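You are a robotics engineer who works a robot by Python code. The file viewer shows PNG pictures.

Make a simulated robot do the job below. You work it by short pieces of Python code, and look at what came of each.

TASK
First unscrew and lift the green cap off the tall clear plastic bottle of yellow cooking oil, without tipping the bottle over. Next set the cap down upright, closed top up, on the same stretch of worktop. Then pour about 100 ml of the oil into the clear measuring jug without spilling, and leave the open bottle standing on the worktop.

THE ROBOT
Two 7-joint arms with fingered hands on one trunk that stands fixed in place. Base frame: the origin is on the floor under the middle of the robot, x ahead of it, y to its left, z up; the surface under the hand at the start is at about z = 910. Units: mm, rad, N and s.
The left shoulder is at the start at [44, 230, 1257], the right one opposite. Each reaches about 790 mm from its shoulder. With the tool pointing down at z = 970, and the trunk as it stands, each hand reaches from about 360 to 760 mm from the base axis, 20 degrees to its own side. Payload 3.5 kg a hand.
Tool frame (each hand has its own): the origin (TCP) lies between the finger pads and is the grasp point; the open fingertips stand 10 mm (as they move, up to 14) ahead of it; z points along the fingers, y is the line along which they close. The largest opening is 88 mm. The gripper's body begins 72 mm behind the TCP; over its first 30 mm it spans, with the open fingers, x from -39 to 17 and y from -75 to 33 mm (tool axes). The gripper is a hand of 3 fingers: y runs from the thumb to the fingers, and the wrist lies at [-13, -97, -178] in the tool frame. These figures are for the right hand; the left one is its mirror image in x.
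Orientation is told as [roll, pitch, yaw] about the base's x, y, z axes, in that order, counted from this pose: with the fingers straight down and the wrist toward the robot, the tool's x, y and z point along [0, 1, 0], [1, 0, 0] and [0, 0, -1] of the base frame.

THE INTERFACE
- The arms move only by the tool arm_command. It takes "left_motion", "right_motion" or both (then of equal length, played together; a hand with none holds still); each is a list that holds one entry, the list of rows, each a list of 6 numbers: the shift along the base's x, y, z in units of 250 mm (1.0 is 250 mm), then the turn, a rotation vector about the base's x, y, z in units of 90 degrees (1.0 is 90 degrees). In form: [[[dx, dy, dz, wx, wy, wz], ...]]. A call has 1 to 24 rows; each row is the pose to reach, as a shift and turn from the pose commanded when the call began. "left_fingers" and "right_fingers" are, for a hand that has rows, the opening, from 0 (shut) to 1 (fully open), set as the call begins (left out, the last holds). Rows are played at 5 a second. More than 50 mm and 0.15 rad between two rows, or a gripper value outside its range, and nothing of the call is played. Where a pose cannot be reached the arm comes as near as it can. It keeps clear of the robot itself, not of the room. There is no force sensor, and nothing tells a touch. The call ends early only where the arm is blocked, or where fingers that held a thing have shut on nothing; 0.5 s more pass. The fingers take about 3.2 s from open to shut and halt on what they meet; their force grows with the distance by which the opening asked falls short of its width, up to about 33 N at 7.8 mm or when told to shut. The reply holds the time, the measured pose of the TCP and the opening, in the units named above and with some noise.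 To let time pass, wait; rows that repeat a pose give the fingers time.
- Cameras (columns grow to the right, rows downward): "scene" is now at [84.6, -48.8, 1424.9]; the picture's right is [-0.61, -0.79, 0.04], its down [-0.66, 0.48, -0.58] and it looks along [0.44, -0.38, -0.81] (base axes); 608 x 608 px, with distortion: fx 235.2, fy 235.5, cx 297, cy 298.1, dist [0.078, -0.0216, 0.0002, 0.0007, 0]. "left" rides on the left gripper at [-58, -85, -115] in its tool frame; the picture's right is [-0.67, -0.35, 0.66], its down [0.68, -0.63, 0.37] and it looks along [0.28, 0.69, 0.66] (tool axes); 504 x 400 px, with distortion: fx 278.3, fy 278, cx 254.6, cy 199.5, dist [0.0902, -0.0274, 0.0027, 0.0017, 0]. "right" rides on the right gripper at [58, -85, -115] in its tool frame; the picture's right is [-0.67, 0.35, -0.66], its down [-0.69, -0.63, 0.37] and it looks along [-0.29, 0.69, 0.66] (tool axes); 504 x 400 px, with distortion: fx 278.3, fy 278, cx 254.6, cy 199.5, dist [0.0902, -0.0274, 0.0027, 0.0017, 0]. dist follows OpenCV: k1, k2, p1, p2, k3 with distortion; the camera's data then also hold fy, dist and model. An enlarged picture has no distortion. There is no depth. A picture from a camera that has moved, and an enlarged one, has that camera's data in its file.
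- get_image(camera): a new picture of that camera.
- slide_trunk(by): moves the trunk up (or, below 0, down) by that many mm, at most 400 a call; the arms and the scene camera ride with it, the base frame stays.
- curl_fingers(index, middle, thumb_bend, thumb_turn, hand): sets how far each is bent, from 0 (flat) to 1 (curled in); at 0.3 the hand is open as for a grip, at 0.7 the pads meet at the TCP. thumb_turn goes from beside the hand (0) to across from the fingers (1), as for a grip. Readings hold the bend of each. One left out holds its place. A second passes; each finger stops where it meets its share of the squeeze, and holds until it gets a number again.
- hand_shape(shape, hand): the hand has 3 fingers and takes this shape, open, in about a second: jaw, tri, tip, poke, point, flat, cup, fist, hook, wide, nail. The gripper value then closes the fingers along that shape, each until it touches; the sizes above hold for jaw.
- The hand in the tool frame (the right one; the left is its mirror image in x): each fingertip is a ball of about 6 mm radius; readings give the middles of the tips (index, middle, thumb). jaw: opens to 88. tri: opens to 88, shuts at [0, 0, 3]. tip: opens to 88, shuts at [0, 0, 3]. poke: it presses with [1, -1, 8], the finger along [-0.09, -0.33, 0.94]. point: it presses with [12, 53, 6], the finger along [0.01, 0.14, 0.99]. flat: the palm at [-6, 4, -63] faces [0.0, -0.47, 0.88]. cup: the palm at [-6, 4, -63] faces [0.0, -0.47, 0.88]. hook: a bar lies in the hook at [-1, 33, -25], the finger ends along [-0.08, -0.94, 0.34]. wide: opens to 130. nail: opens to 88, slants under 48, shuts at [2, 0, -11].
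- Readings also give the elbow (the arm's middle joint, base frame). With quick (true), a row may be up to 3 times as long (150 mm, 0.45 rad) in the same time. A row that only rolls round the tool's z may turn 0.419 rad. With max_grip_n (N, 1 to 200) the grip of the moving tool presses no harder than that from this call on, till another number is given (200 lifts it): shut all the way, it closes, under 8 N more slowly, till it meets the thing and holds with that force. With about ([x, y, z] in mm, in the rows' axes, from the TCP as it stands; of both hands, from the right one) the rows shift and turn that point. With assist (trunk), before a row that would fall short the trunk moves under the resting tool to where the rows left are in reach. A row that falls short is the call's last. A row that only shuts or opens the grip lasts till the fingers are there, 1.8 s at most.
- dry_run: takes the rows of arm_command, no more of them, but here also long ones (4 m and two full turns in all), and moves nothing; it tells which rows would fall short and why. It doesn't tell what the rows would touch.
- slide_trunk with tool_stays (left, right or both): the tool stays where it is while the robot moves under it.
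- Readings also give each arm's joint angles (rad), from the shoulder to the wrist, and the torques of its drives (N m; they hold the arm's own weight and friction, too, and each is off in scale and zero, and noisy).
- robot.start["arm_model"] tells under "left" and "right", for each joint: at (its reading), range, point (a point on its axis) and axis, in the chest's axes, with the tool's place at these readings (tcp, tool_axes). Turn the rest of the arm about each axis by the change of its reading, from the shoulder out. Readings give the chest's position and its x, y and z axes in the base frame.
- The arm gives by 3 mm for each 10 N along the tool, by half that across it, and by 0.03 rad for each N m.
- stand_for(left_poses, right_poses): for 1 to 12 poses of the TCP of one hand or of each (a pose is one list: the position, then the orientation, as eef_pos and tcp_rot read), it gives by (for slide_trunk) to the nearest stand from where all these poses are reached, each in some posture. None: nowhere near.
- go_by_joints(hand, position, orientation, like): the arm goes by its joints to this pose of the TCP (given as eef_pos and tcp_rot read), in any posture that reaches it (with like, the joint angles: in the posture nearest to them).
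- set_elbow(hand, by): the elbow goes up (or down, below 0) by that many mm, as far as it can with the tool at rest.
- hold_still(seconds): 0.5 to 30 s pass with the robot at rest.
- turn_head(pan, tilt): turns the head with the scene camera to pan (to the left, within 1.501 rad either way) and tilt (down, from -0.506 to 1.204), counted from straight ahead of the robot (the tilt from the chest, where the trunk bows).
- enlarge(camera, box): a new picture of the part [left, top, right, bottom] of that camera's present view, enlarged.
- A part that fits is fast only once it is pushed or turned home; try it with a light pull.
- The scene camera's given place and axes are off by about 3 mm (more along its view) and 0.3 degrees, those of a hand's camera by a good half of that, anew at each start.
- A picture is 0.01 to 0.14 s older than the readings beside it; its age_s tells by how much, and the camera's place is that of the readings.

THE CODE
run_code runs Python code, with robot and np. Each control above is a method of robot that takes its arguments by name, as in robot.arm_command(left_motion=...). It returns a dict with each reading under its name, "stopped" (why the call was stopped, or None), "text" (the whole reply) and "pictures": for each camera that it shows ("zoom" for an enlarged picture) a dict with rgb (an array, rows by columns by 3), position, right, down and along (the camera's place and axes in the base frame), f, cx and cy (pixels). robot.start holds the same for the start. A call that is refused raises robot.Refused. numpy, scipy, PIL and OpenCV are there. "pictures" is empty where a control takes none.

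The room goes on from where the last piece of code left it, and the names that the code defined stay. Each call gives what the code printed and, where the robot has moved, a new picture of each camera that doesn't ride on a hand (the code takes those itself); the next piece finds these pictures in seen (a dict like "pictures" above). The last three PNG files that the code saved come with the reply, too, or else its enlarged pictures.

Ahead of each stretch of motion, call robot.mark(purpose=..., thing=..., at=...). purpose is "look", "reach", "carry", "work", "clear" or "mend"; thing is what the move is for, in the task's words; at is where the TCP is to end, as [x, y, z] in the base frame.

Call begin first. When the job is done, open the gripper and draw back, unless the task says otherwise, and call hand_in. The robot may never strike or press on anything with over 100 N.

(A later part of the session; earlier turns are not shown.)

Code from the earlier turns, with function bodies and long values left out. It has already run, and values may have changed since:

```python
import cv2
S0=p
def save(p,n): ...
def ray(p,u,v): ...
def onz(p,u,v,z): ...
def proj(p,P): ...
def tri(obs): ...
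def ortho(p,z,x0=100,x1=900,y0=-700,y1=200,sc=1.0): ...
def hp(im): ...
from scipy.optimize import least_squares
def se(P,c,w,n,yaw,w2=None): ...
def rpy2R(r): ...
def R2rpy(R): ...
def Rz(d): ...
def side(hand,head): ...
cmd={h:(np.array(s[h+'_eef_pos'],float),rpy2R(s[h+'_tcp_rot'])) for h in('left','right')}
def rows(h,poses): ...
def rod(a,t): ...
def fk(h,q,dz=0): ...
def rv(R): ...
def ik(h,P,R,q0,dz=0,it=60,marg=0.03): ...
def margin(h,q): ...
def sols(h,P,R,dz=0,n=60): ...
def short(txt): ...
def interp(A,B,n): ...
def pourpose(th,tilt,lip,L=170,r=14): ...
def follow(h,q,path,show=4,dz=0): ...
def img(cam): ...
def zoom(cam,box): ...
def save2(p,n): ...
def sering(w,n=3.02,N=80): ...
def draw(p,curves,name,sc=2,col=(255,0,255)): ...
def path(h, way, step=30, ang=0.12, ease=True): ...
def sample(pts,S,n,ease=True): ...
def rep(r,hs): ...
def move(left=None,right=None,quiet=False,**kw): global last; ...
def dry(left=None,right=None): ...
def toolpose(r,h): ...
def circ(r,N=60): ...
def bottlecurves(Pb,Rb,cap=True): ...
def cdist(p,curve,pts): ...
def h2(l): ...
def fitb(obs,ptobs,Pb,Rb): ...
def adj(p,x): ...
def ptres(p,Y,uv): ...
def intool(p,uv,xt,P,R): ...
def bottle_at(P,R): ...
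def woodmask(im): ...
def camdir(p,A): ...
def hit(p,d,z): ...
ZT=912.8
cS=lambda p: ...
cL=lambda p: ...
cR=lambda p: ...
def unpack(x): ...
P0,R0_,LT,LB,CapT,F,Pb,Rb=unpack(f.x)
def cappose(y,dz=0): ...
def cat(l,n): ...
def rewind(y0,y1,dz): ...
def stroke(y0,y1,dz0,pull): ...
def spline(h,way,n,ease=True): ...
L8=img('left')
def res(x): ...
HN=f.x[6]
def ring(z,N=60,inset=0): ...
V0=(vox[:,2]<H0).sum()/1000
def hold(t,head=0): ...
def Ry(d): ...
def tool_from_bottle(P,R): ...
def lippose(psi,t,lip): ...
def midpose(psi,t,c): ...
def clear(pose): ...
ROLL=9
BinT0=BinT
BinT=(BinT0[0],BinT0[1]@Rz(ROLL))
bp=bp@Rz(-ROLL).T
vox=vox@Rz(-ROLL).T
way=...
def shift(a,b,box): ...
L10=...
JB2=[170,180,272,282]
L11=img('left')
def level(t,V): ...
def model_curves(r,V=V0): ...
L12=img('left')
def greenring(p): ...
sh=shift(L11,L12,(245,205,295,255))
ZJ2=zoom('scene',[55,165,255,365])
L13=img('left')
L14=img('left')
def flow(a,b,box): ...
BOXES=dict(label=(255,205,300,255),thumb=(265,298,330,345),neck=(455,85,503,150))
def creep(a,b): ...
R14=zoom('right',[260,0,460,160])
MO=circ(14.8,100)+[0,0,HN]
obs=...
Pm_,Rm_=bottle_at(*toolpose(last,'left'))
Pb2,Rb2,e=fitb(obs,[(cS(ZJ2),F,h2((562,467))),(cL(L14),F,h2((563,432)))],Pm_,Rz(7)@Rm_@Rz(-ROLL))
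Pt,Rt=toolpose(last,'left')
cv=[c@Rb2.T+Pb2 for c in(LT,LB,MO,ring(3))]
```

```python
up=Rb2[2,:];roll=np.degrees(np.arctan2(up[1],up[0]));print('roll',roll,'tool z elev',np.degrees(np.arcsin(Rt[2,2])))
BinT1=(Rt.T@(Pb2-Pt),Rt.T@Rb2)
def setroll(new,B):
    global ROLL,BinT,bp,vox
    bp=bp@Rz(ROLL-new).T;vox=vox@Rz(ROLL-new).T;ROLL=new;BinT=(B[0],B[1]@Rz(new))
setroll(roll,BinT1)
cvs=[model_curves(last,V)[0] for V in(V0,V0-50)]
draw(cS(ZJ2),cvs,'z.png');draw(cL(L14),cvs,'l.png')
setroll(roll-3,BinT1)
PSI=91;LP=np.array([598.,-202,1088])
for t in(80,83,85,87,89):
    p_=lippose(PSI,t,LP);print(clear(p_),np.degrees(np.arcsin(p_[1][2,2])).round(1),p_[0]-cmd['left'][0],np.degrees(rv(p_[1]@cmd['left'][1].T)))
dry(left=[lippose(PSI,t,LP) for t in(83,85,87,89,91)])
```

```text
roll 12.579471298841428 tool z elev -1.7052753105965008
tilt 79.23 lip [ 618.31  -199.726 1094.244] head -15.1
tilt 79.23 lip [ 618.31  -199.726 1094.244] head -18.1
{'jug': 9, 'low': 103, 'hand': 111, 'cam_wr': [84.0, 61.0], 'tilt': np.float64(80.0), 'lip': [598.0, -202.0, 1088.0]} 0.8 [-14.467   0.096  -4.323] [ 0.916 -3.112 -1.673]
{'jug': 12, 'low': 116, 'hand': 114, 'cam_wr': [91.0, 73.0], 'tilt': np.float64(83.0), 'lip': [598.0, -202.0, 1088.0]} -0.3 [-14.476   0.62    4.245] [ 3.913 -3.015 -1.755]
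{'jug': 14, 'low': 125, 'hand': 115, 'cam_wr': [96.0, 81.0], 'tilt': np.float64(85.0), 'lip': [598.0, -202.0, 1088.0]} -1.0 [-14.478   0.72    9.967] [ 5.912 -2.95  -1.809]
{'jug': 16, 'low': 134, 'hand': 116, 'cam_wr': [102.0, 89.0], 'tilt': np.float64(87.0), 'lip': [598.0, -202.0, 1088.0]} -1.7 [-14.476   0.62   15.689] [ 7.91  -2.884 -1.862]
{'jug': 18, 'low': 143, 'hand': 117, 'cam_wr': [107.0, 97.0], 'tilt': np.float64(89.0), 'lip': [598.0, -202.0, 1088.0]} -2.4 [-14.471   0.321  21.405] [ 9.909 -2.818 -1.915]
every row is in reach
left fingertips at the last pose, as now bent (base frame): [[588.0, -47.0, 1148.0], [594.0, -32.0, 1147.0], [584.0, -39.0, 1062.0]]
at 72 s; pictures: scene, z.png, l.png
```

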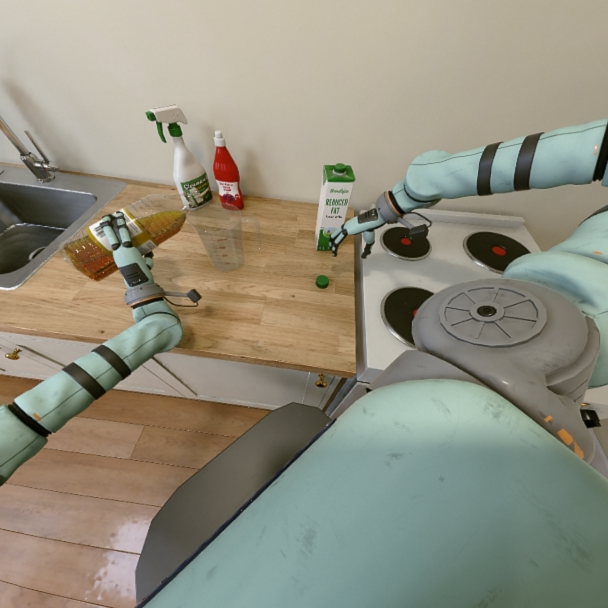

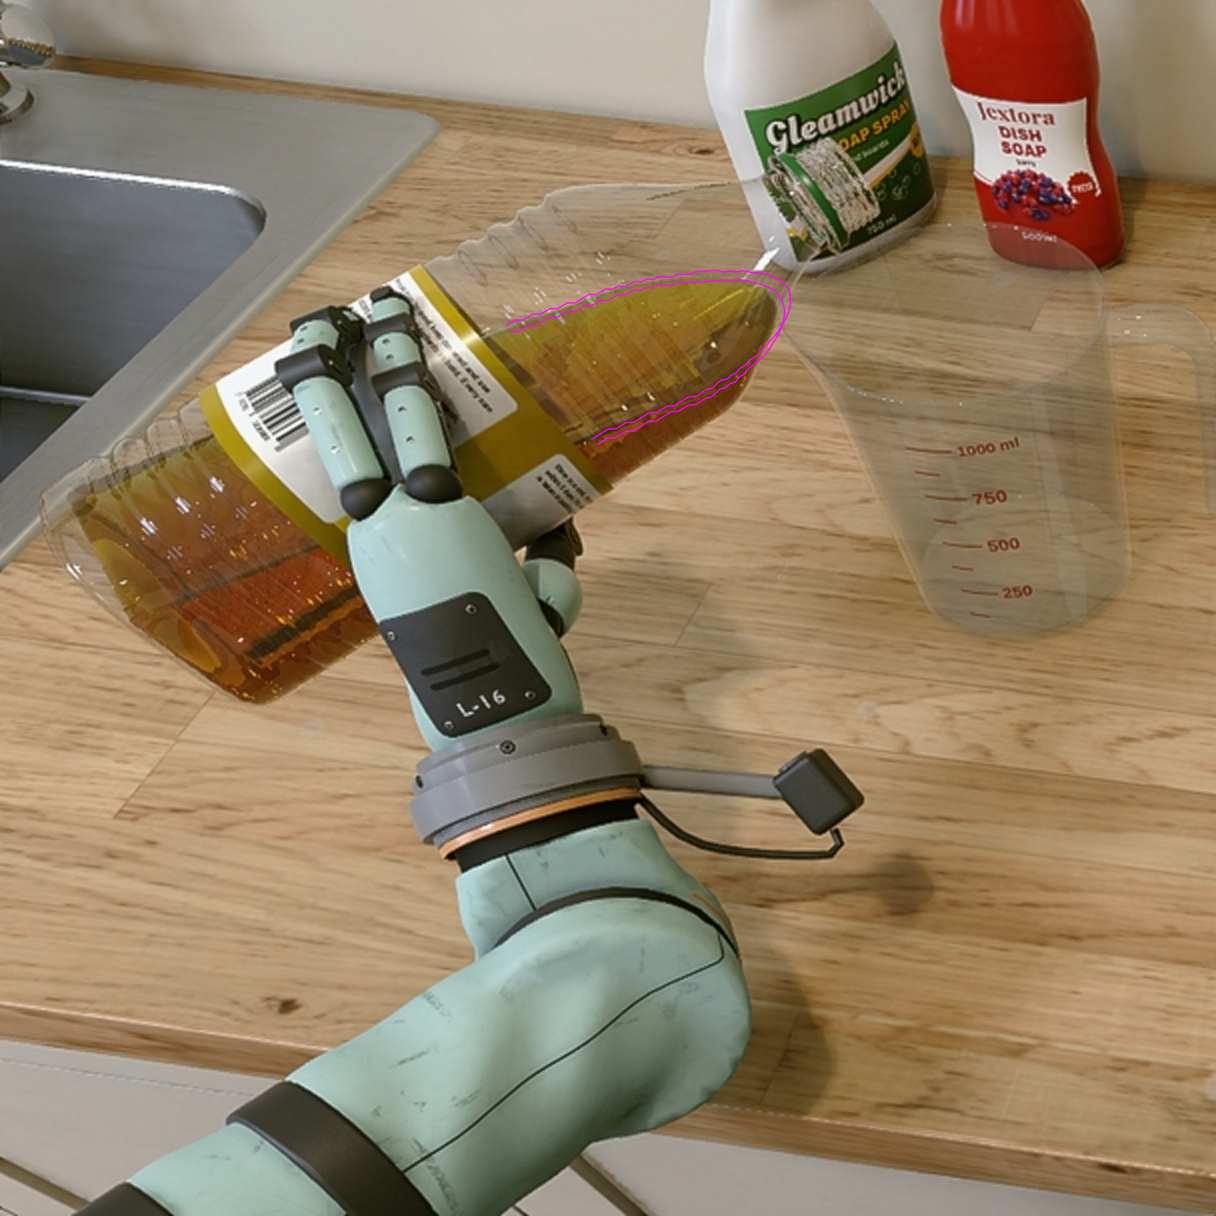

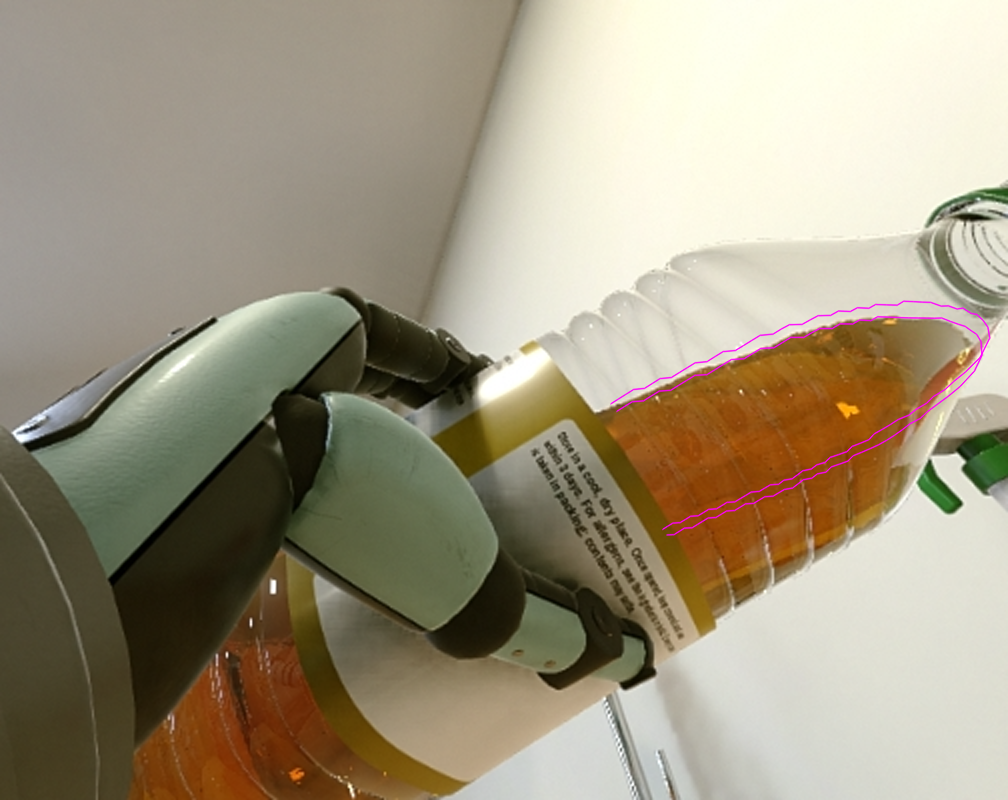

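```python
robot.mark(purpose='work',thing='oil into the measuring jug',at=list(map(float,lippose(PSI,88,LP)[0])))
pl=sample([cmd['left'],lippose(PSI,82.5,LP+[0,0,1]),lippose(PSI,85,LP)],np.array([0,4,6.5]),8)
r=move(left=pl);TILT=85
Z_=zoom('scene',JB2);L15=img('left');R15=zoom('right',[260,0,460,160])
print(creep(L14,L15))
save2(Z_,'z.png');cat([L14,L15],'l.png');draw(cR(R15),[np.array([LP,np.r_[LP[:2],918]])],'r.png')
```

```text
t 73.9 stopped None
  left [583.4, -39.7, 1087.1] [-1.328, -1.498, 0.99] w 72.8 err [-1.2 -1.5 -0.9] [0.02 0.02 0.12] 
   q [1.016, 0.386, -1.302, 1.41, 1.386, 1.443, -1.328] tq [15.87, 2.2, 7.2, 3.34, -1.18, 0.47, 0.0] 
   tips [[-5.3, 43.3, 4.3], [10.8, 42.1, 4.3], [0.0, -43.5, 2.5]] [0.36, 0.37, 0.42, 0.98]
{'label': [0.4000000059604645, 0.1899999976158142], 'thumb': [-0.17000000178813934, 1.0199999809265137], 'neck': [0.8899999856948853, 2.140000104904175]}
at 76 s; pictures: scene, z.png, l.png, r.png
```

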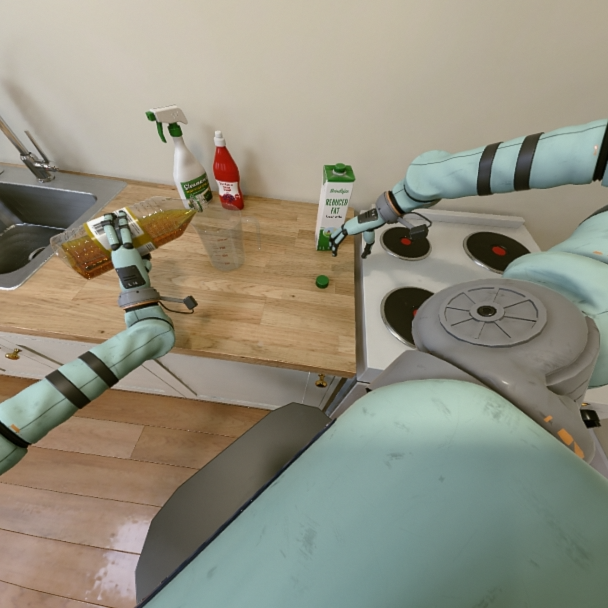

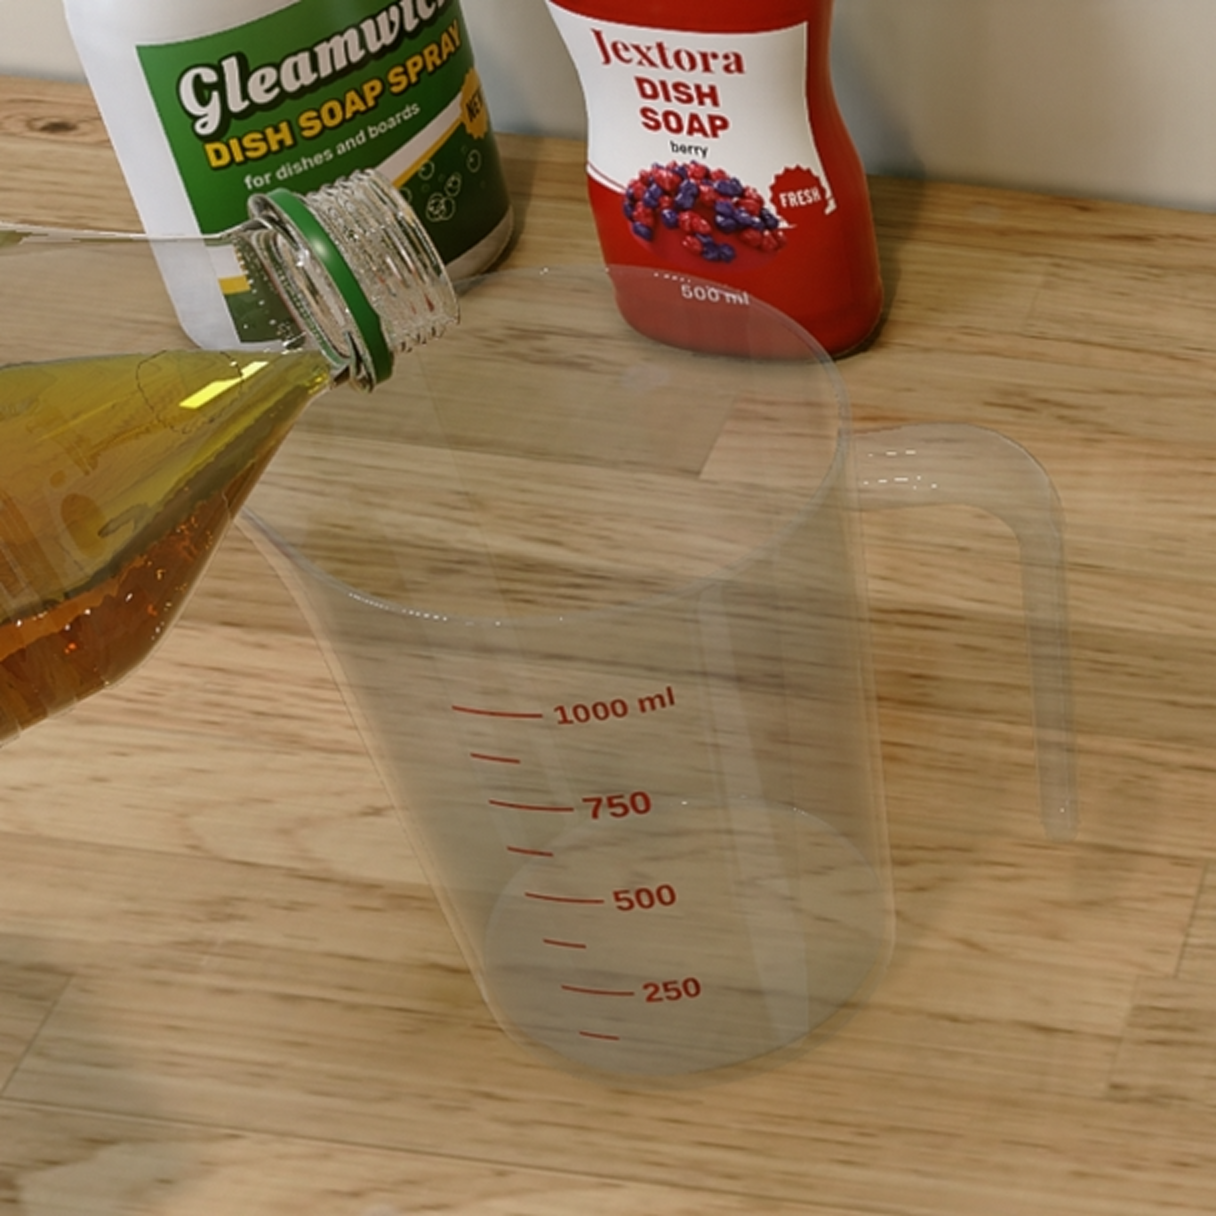

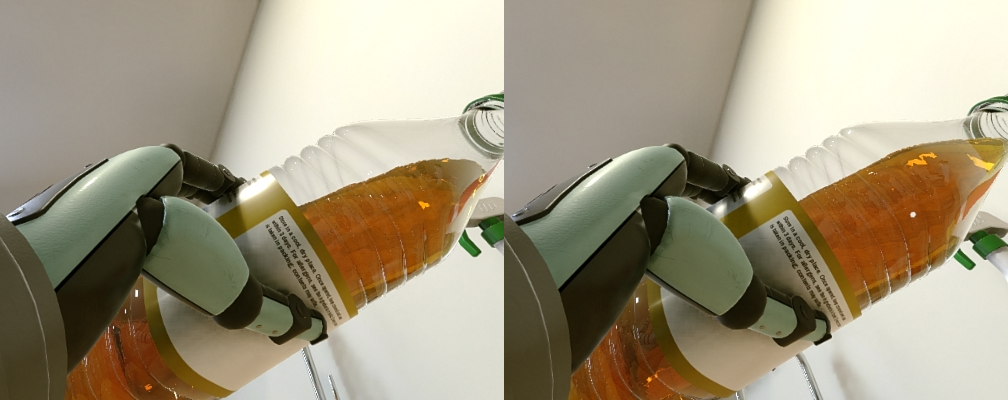

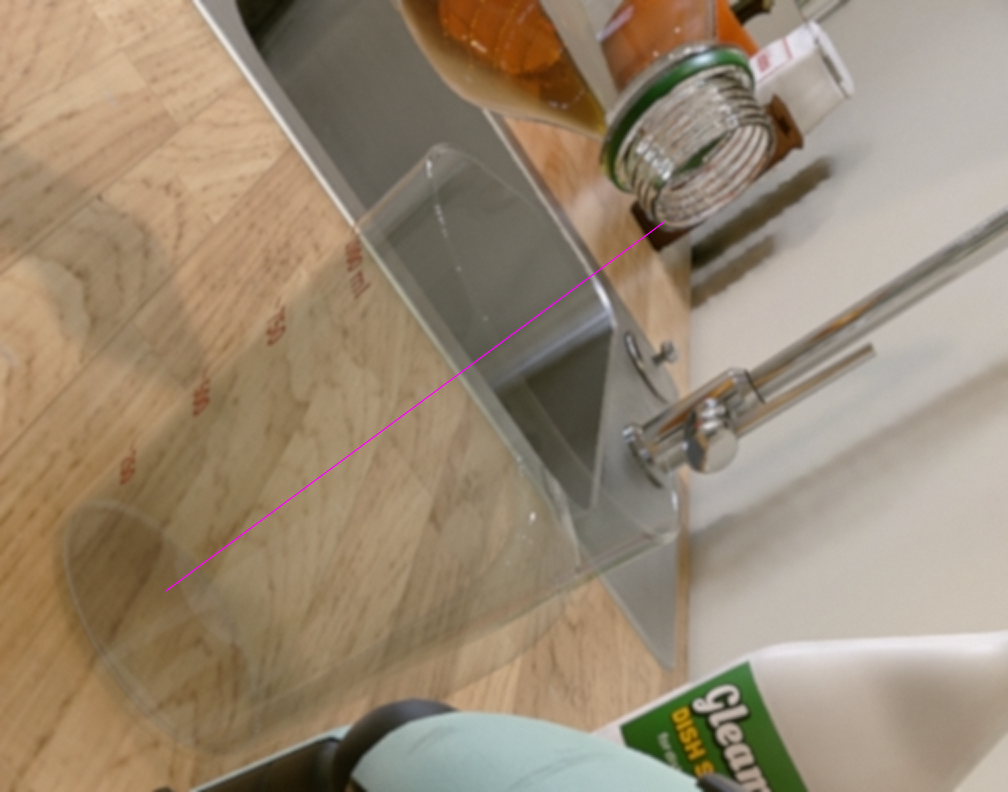

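```python
REF=Z_;pS=cS(REF)
floor=h2([(484,950),(505,1020),(570,1063),(650,1075),(750,1058),(840,1005),(890,925),(860,840),(800,805),(735,796),(650,806),(560,840),(505,890)])
rimp=h2([(350,597),(430,617),(500,622),(600,617),(700,590),(790,520),(840,440),(830,370),(760,303),(660,274),(545,270)])
def res(x): return list(cdist(pS,circ(x[2],120)+[x[0],x[1],x[3]],floor))+list(cdist(pS,circ(x[4],120)+[x[0],x[1],x[5]],rimp))+[(x[0]-599)/2,(x[1]+214)/2]
f=least_squares(res,[599,-214,48,917,59,1056]);print(f.x,np.std(f.fun));JX=f.x
rin=lambda z:JX[2]+(JX[4]-1-JX[2])*(z-JX[3])/(JX[5]-JX[3])
marks={1000:(543,716),875:(520,762),750:(573,809),625:(553,854),500:(604,902),375:(586,947),250:(634,994),125:(619,1038)}
from scipy.optimize import brentq
mz={V:brentq(lambda z:np.linalg.norm(onz(pS,*h2(uv),z)[:2]-JX[:2])-rin(z)-1.5,915+V*0.11,950+V*0.12) for V,uv in marks.items()}
vol=lambda z:np.pi*(z-JX[3])*(JX[2]**2+JX[2]*rin(z)+rin(z)**2)/3000
print({V:(round(z,1),round(vol(z))) for V,z in mz.items()})
az=np.arctan2(JX[1]-pS['position'][1],JX[0]-pS['position'][0])
HS=np.arange(JX[3]-8,JX[3]+30,0.25);AN=az+np.radians(np.linspace(-50,35,40))
ARC=np.array([[[JX[0]+rin(z)*np.cos(a),JX[1]+rin(z)*np.sin(a),z] for a in AN] for z in HS])
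def samp(p,A):
    uv=proj(cS(p),A.reshape(-1,3)).reshape(A.shape[:2]+(2,)).astype(np.float32)
    return cv2.remap(np.asarray(p['rgb']).astype(np.float32),uv[...,0],uv[...,1],cv2.INTER_LINEAR)+3
S_ref=samp(REF,ARC)
def measure(p):
    S=samp(p,ARC);o=np.median(np.log(S_ref[...,2]/S_ref[...,0])-np.log(S[...,2]/S[...,0]),1)
    o=o-np.median(o[-16:])*(np.median(o[-16:])<0.1);lo=np.median(o[:20])
    if lo<0.04: return 0.,lo,o
    d=o[:-6]-o[6:];i=np.argmax(d);w=np.clip(d[max(0,i-5):i+6]-d[i]*0.5,0,None);z=(HS[3:-3][max(0,i-5):i+6]*w).sum()/w.sum()
    return vol(z),lo,o
draw(pS,[circ(rin(z))+[JX[0],JX[1],z] for z in(JX[3],mz[125])],'z.png')
```

```text
[ 598.729 -214.386   48.129  915.99    58.641 1056.053] 0.5120684699222773
{1000: (1032.2, 992), 875: (1019.1, 865), 750: (1006.0, 742), 625: (992.2, 616), 500: (977.7, 489), 375: (962.7, 363), 250: (947.3, 238), 125: (931.4, 115)}
at 76 s; pictures: z.png
```

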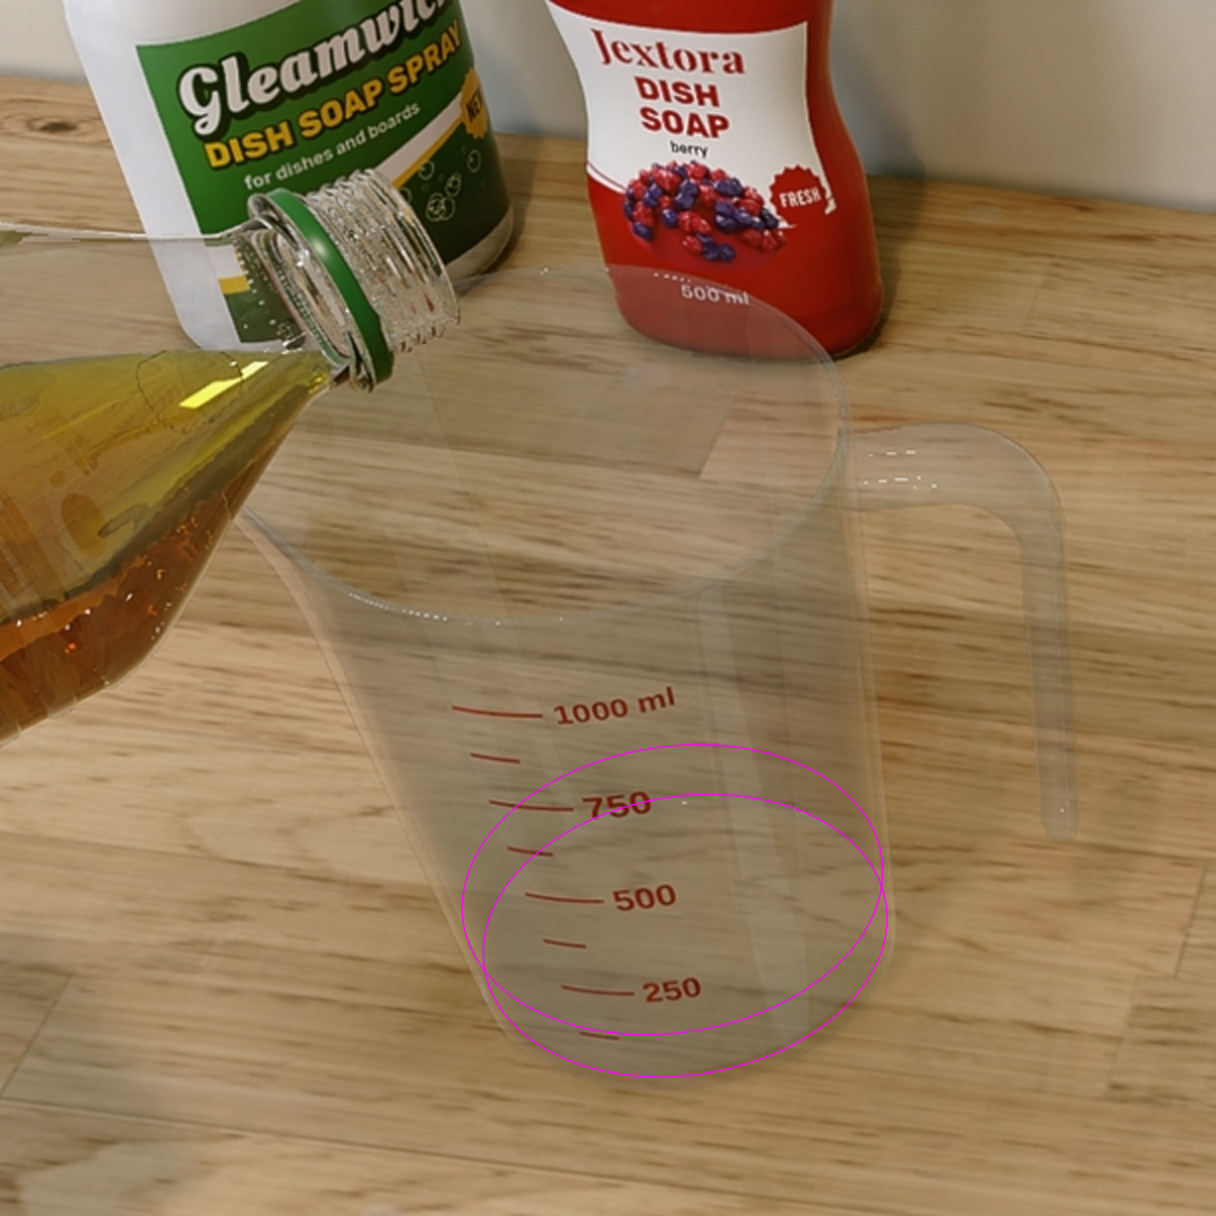

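```python
def tilt_to(t,n=2):
    global TILT
    r=move(left=[lippose(PSI,x,LP) for x in np.linspace(TILT,t,n+1)[1:]],quiet=True);TILT=t;return r
def stop_pour():
    global TILT
    r=move(left=[lippose(PSI,TILT-2.5,LP+[0,0,1]),lippose(PSI,TILT-5.5,LP+[0,0,3]),lippose(PSI,TILT-7,LP+[0,0,5])],quiet=True);TILT-=7;return r
frames=[]
r=tilt_to(87.7,4);print(r['time_s'])
for i in range(5):
    z_=zoom('scene',JB2);V_,lo,o=measure(z_);frames.append(z_);print(i,round(V_,1),round(float(lo),3))
    if V_>70: stop_pour();print('stopped');break
L16=img('left');print(creep(L15,L16))
cat([frames[0],frames[len(frames)//2]],'z0.png');save2(frames[-1],'z.png');cat([L15,L16],'l.png')
```

```text
80.4
0 0.0 -0.003
1 -35.9 0.29
2 20.1 0.497
3 21.1 0.553
4 26.2 0.615
{'label': [-0.10000000149011612, 0.6200000047683716], 'thumb': [-0.699999988079071, 0.3199999928474426], 'neck': [1.5399999618530273, 0.9100000262260437]}
at 84 s; pictures: scene, z0.png, z.png, l.png
```

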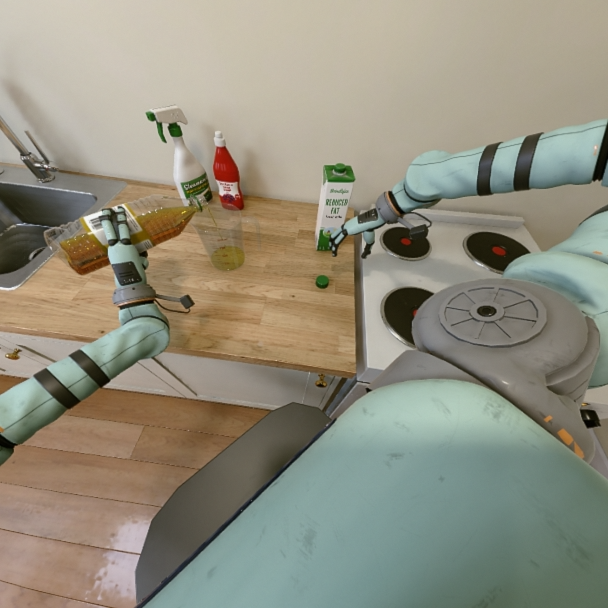

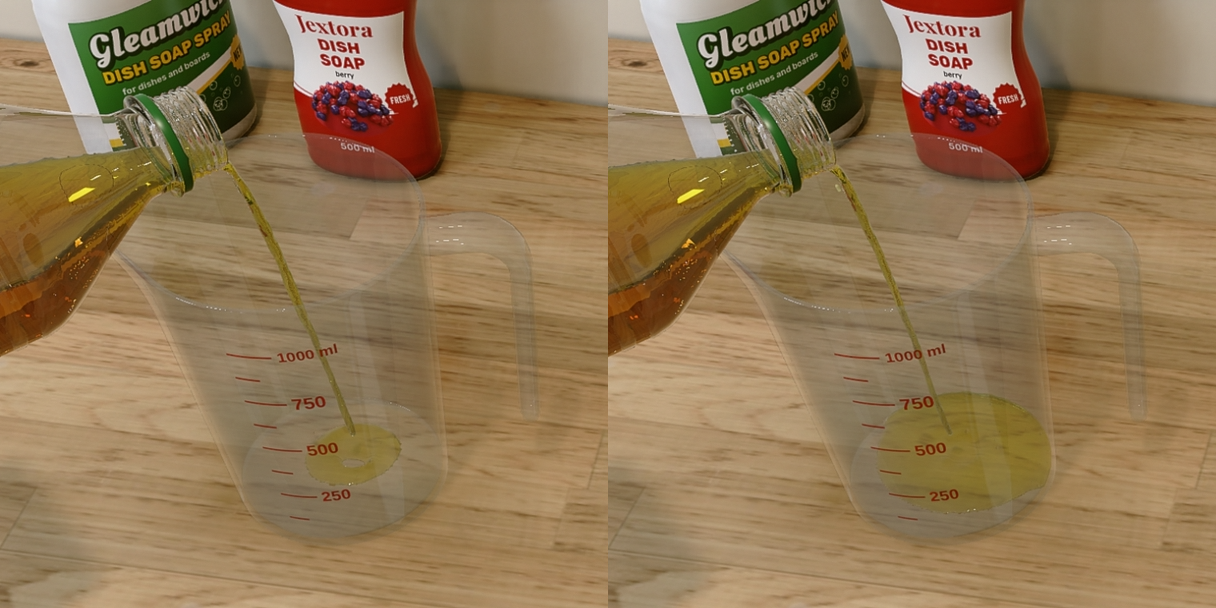

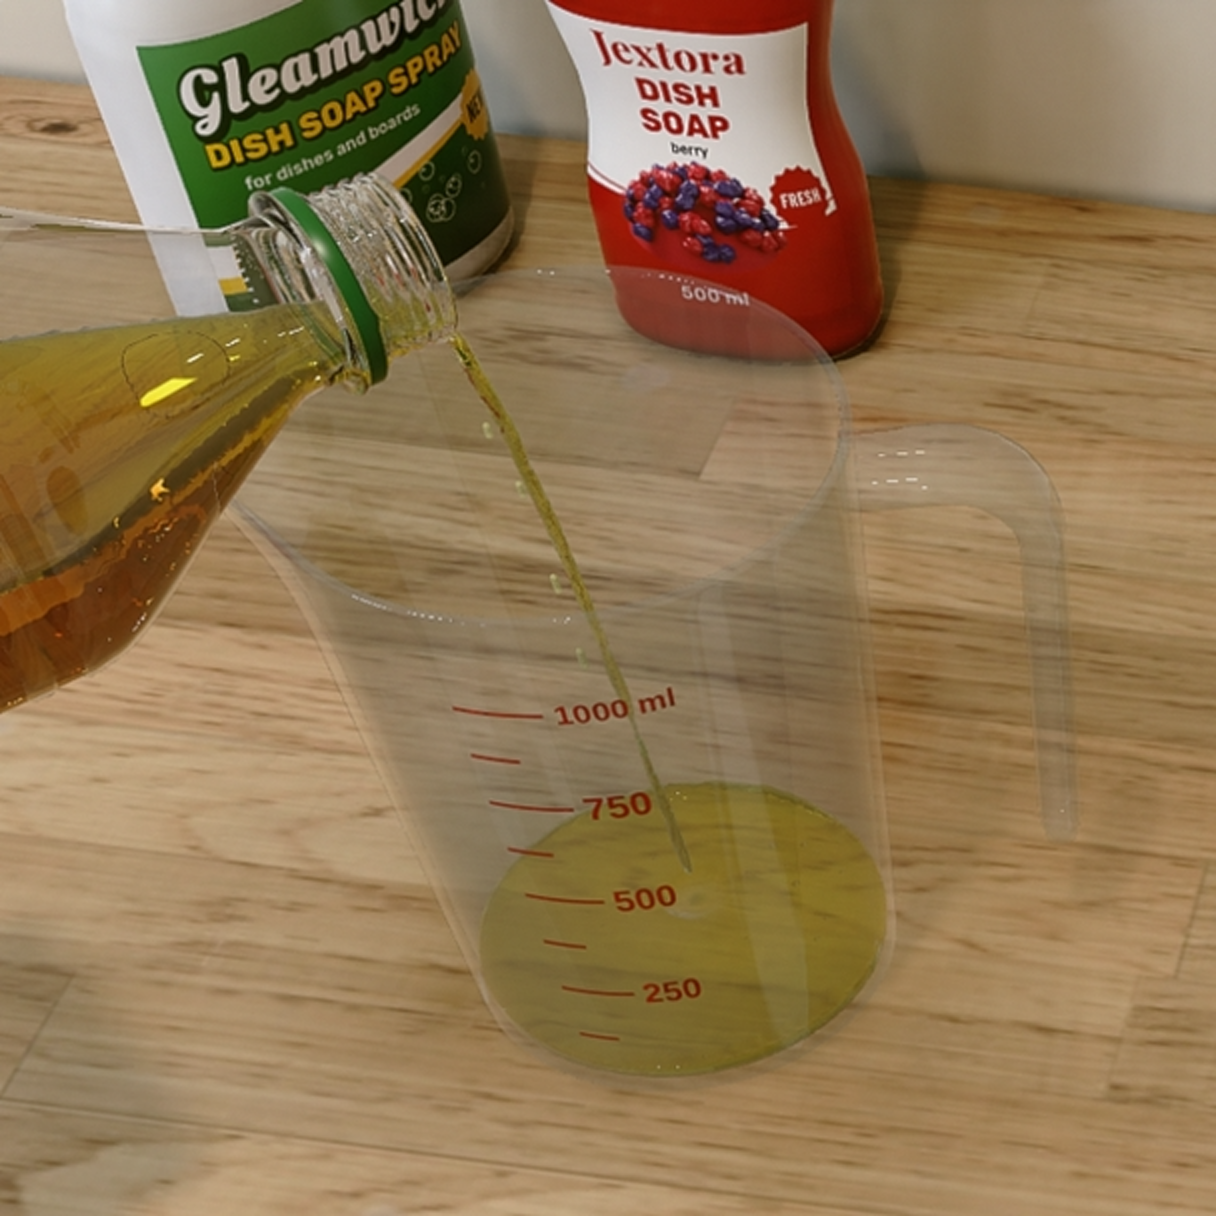

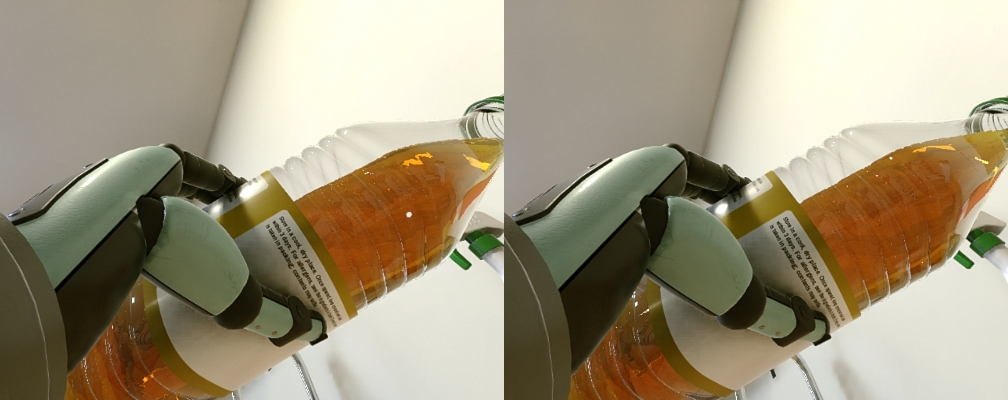

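```python
Vs=[];frames=[]
z_=zoom('scene',JB2);V_,lo,o=measure(z_);print('start',V_)
if V_<75: r=tilt_to(88.6,2);print(r['time_s'])
since=0
for i in range(40):
    z_=zoom('scene',JB2);V_,lo,o=measure(z_);frames.append(z_);Vs.append(V_);since+=1
    k=min(since,5);sl,est=(np.polyfit(np.arange(-k+1,1),Vs[-k:],1) if k>=3 else (3.5,V_))
    print(i,TILT,round(V_,1),round(est,1),round(sl,1))
    if est+np.clip(sl,1,6)*1.6>=99.5 or V_>101: break
    if since>=5 and sl<1.6 and est<88 and TILT<89.8: r=tilt_to(TILT+0.4,1);since=0
r=stop_pour();rep(r,['left'])
L17=img('left');print(creep(L16,L17))
for i in range(3):
    zf_=zoom('scene',JB2);print(measure(zf_)[:2])
cat([frames[len(frames)//2],frames[-1]],'z0.png');save2(zf_,'z.png');cat([L16,L17],'l.png')
```

```text
start 47.86277470914016
89.1
0 88.6 65.1 65.1 3.5
1 88.6 64.2 64.2 3.5
2 88.6 66.2 65.7 0.5
3 88.6 67.4 67.1 0.9
4 88.6 75.7 72.6 2.4
5 88.6 77.7 77.5 3.6
6 88.6 86.2 84.7 5.0
7 88.6 85.0 87.5 4.6
8 88.6 89.5 89.8 3.5
9 88.6 87.6 89.8 2.3
10 88.6 93.7 91.9 1.8
11 88.6 88.0 90.8 1.0
12 88.6 97.1 94.3 1.6
13 88.6 98.4 97.9 2.5
t 97.8 stopped None
  left [584.6, -38.7, 1083.3] [-1.62, -1.445, 1.28] w 72.9 err [-0.  -0.2  0. ] [-0.   -0.14  0.08] 
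   q [1.012, 0.354, -1.309, 1.365, 1.349, 1.499, -1.283] tq [14.75, 1.66, 6.89, 3.48, -1.02, 0.33, -0.08] 
   tips [[-5.3, 43.3, 4.3], [10.8, 42.1, 4.3], [0.0, -43.5, 2.5]] [0.36, 0.37, 0.41, 0.98]
{'label': [0.46000000834465027, -0.5600000023841858], 'thumb': [0.5299999713897705, -0.5], 'neck': [-0.23999999463558197, 9.130000114440918]}
(np.float64(112.12250394856875), np.float32(0.56051934))
(np.float64(112.46588228607165), np.float32(0.55536884))
(np.float64(112.04132856921103), np.float32(0.56199574))
at 100 s; pictures: scene, z0.png, z.png, l.png
```

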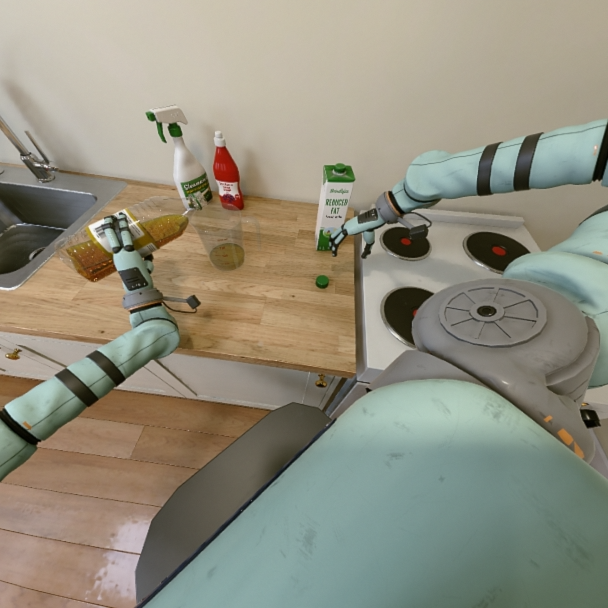

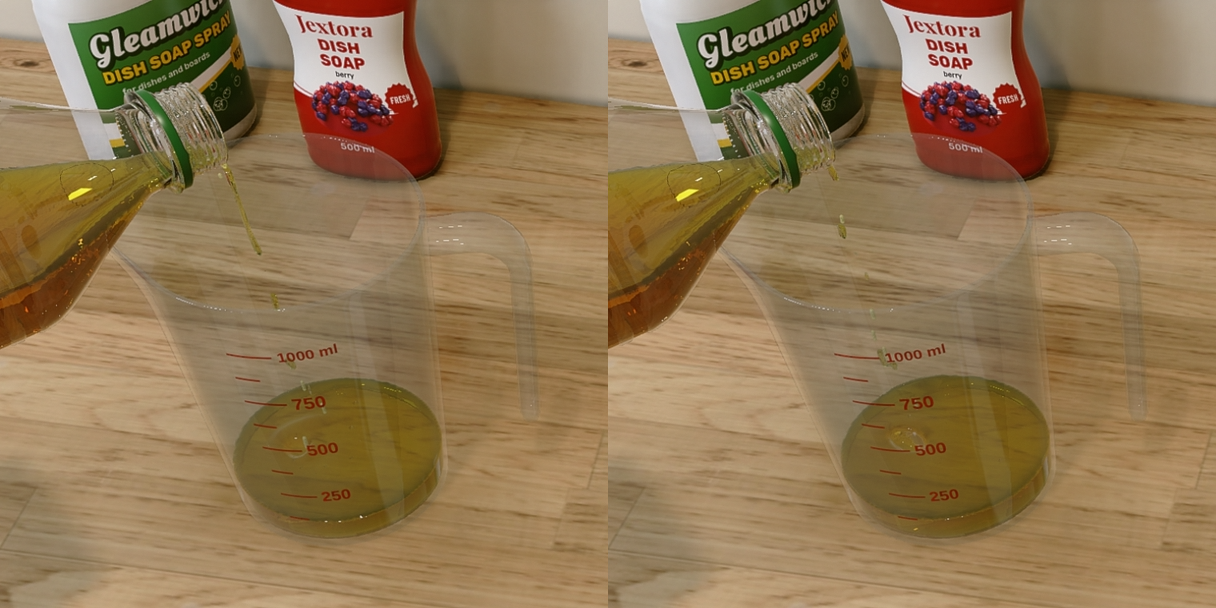

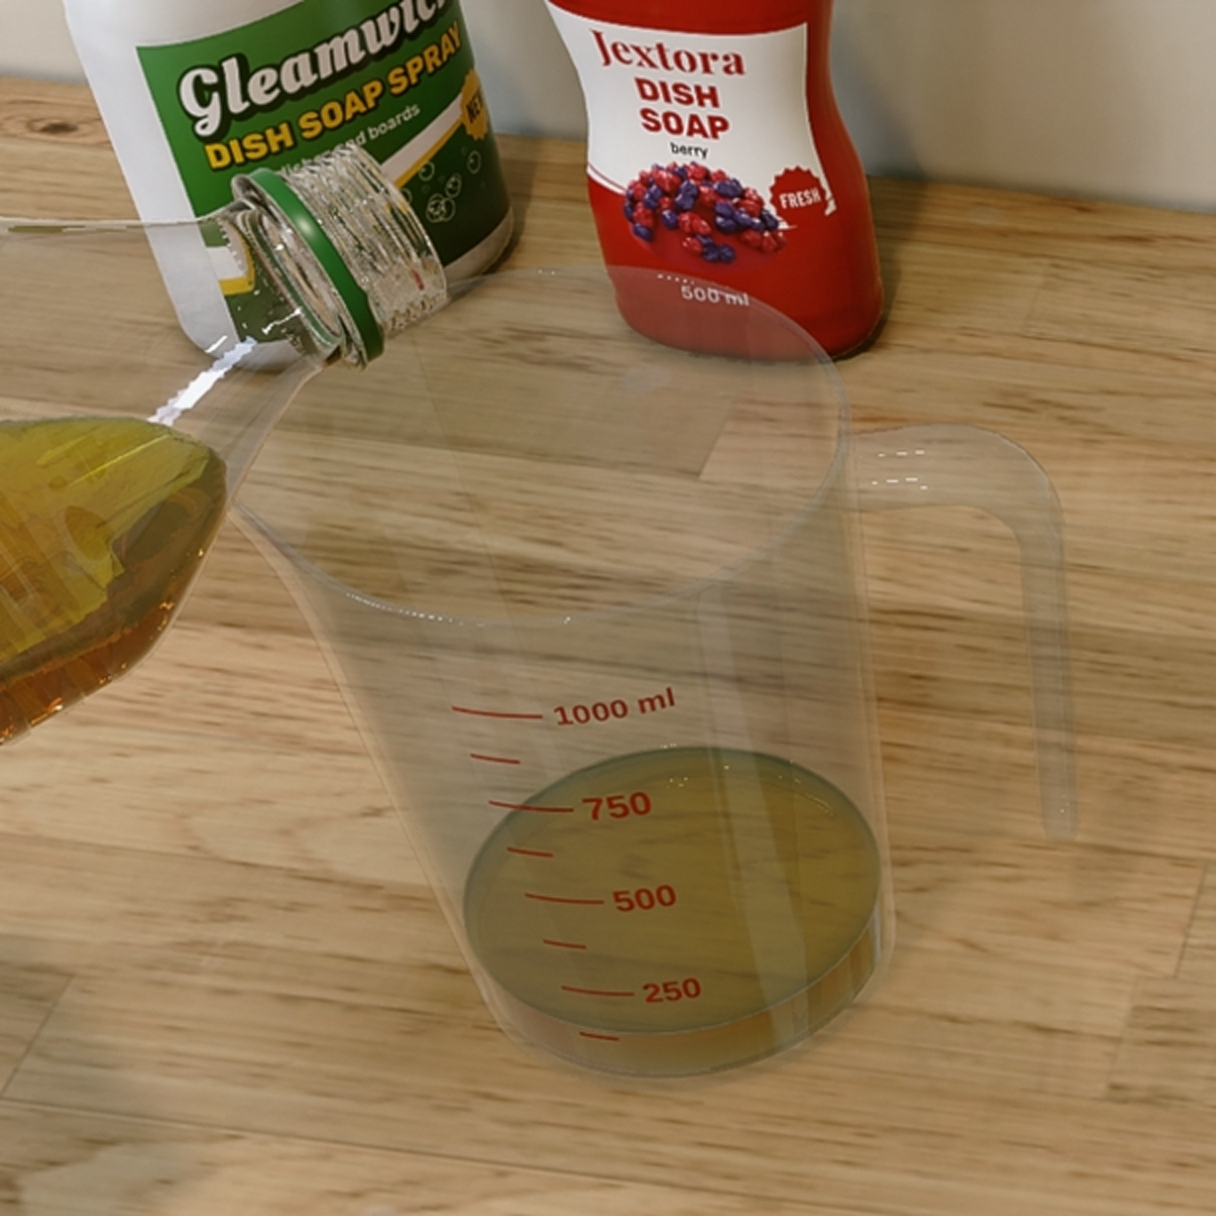

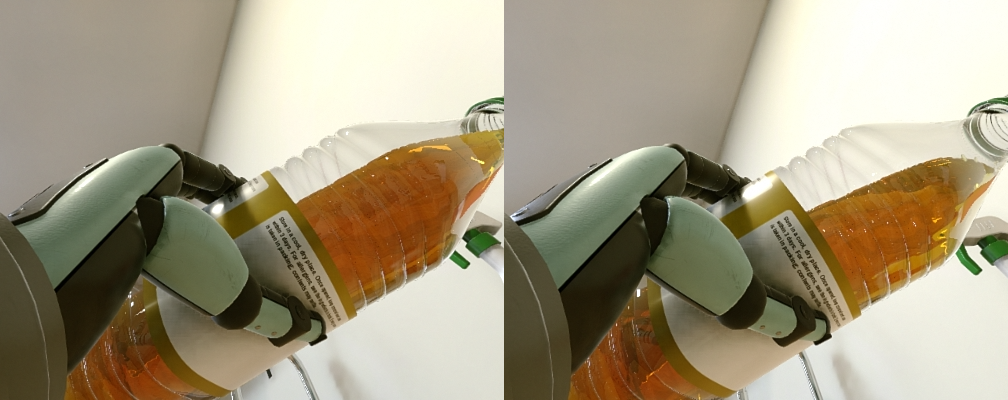

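```python
def inward(p): return (np.array(p[:2])-[132,-271])@np.array([0.702,-0.712])
def wristclear(pose):
    out=[]
    for c,rad in(([13,-97,-178],45),([13,-58,-126],40)):
        p=pose[1]@np.array(c,float)+pose[0];out.append(round(np.hypot(min(0,inward(p)),p[2]-ZT)-rad))
    return out
for c,yaw in(((289,-298),7),((292,-292),10),((298,-286),12),((305,-280),15),((410,-205),15)):
    p_=midpose(yaw+ROLL,0,[c[0],c[1],ZT+110.6]);print(c,yaw,wristclear(p_),p_[0],R2rpy(p_[1]))
    wayb=[midpose(90,68,[597,-39,1093]),midpose(85,48,[592,-44,1096]),midpose(72,24,[548,-68,1092]),midpose(50,3,[465,-138,1075]),midpose(34,0,[385,-212,1055]),(p_[0]+[0,0,15],p_[1]),p_]
    dry(left=wayb)
print([wristclear(w) for w in wayb])
ZF=zoom('scene',[200,228,254,282]);save(ZF,'z.png');ZRF=zoom('right',[260,80,340,160]);save(ZRF,'r.png')
```

```text
(289, -298) 7 [30, 11] [ 286.278 -287.839 1021.175] [-1.926 -0.027  0.249]
every row is in reach
left fingertips at the last pose, as now bent (base frame): [[328.0, -279.0, 1028.0], [329.0, -285.0, 1013.0], [245.0, -300.0, 1021.0]]
(292, -292) 10 [32, 12] [ 288.75  -281.995 1021.175] [-1.926 -0.027  0.301]
every row is in reach
left fingertips at the last pose, as now bent (base frame): [[330.0, -271.0, 1028.0], [331.0, -277.0, 1013.0], [248.0, -297.0, 1021.0]]
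(298, -286) 12 [32, 12] [ 294.402 -276.115 1021.175] [-1.926 -0.027  0.336]
every row is in reach
left fingertips at the last pose, as now bent (base frame): [[335.0, -264.0, 1028.0], [337.0, -269.0, 1013.0], [254.0, -292.0, 1022.0]]
(305, -280) 15 [30, 12] [ 300.89  -270.316 1021.175] [-1.926 -0.027  0.388]
every row is in reach
left fingertips at the last pose, as now bent (base frame): [[341.0, -256.0, 1028.0], [343.0, -261.0, 1013.0], [262.0, -288.0, 1021.0]]
(410, -205) 15 [12, 11] [ 405.89  -195.316 1021.175] [-1.926 -0.027  0.388]
every row is in reach
left fingertips at the last pose, as now bent (base frame): [[446.0, -181.0, 1028.0], [448.0, -186.0, 1013.0], [367.0, -213.0, 1021.0]]
[[24, 70], [20, 65], [26, 64], [39, 60], [38, 42], [22, 26], [12, 11]]
at 107 s; pictures: scene, z.png, r.png
```

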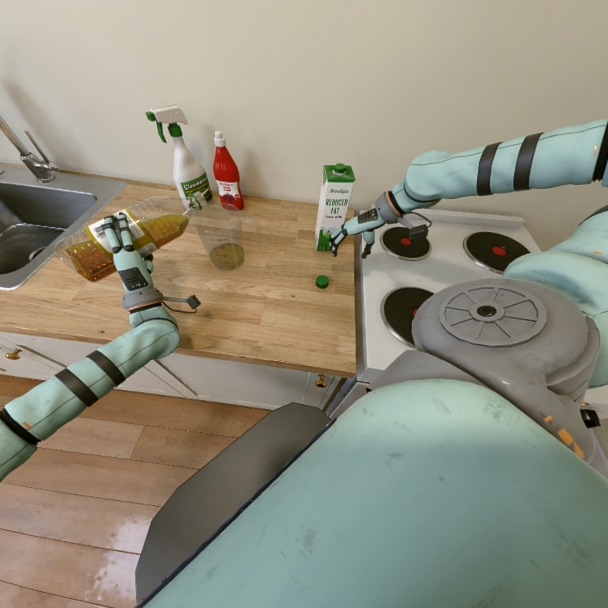

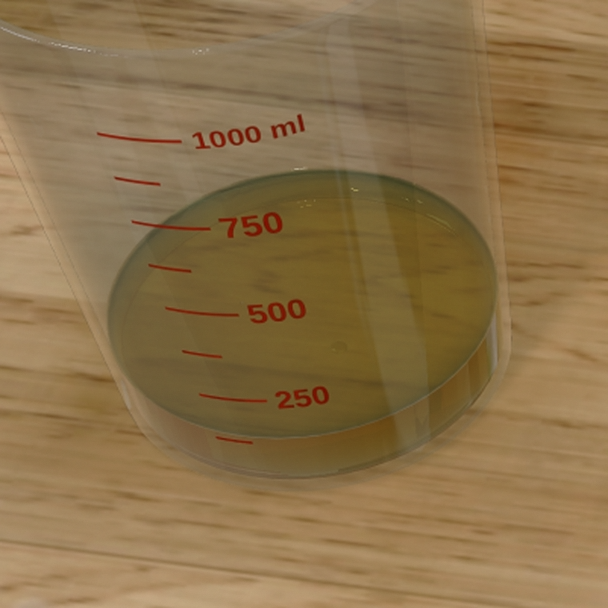

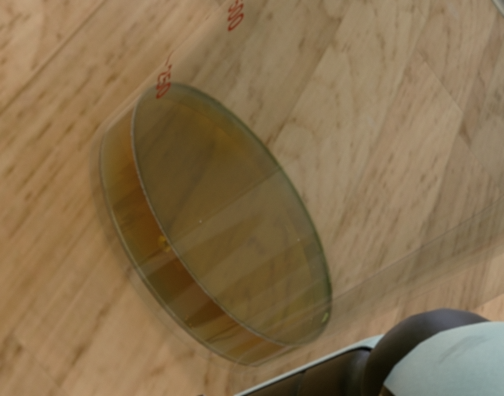

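```python
FIN=np.array([294.,-291]);FYAW=10
pfin=midpose(FYAW+ROLL,0,np.r_[FIN,ZT+110.6])
robot.mark(purpose='carry',thing='bottle of cooking oil',at=list(map(float,pfin[0])))
wayb=[midpose(90,68,[597,-39,1096]),midpose(85,48,[592,-44,1100]),midpose(72,24,[548,-68,1094]),midpose(50,3,[465,-138,1072]),midpose(34,0,[385,-212,1050])]
pl=spline('left',wayb,24)
cl=[clear(p_) for p_ in pl];print([c['jug'] for c in cl],[c['low'] for c in cl],[min(wristclear(p_)) for p_ in pl])
assert min(c['jug'] for c in cl)>=12 and min(min(wristclear(p_)) for p_ in pl)>=18
r=move(left=pl)
L18=img('left');print(creep(L17,L18));cat([L17,L18],'l.png')
u,v=proj(S0,[385,-212,1090])[0];ZU=zoom('scene',[u-70,v-75,u+70,v+65]);R18=img('right')
P,R=bottle_at(*toolpose(last,'left'));R=R@Rz(-ROLL);cv=[c@R.T+P for c in(LT,LB,MO,ring(3))]
draw(cS(ZU),cv,'z.png');draw(cR(R18),[cv[1],cv[3]],'r.png')
```

```text
max step [23.795  0.098]
[23, 34, 42, 49, 55, 61, 65, 67, 67, 65, 61, 57, 53, 50, 48, 47, 48, 50, 54, 62, 74, 88, 105, 111] [116, 112, 106, 100, 94, 89, 84, 80, 76, 72, 69, 65, 62, 60, 57, 55, 52, 49, 45, 41, 37, 33, 28, 27] [30, 29, 27, 25, 24, 24, 24, 25, 26, 27, 27, 28, 30, 31, 32, 34, 35, 36, 36, 36, 36, 36, 35, 35]
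t 112.7 stopped None
  left [379.0, -201.9, 1049.0] [-1.923, -0.026, 0.552] w 72.0 err [-0.4  1.2  1.2] [ 0.12  0.13 -0.04] 
   q [0.883, -0.026, -1.52, 1.534, 1.503, 1.735, -0.232] tq [9.72, -4.08, 5.37, 4.33, -1.43, -0.3, 0.02] 
   tips [[-6.1, 43.0, 4.0], [11.8, 43.5, 2.7], [3.4, -42.7, 2.2]] [0.35, 0.36, 0.41, 1.0]
{'label': [-13.779999732971191, 38.66999816894531], 'thumb': [-7.389999866485596, 3.1600000858306885], 'neck': [-114.69000244140625, 115.70999908447266]}
at 113 s; pictures: scene, l.png, z.png, r.png
```

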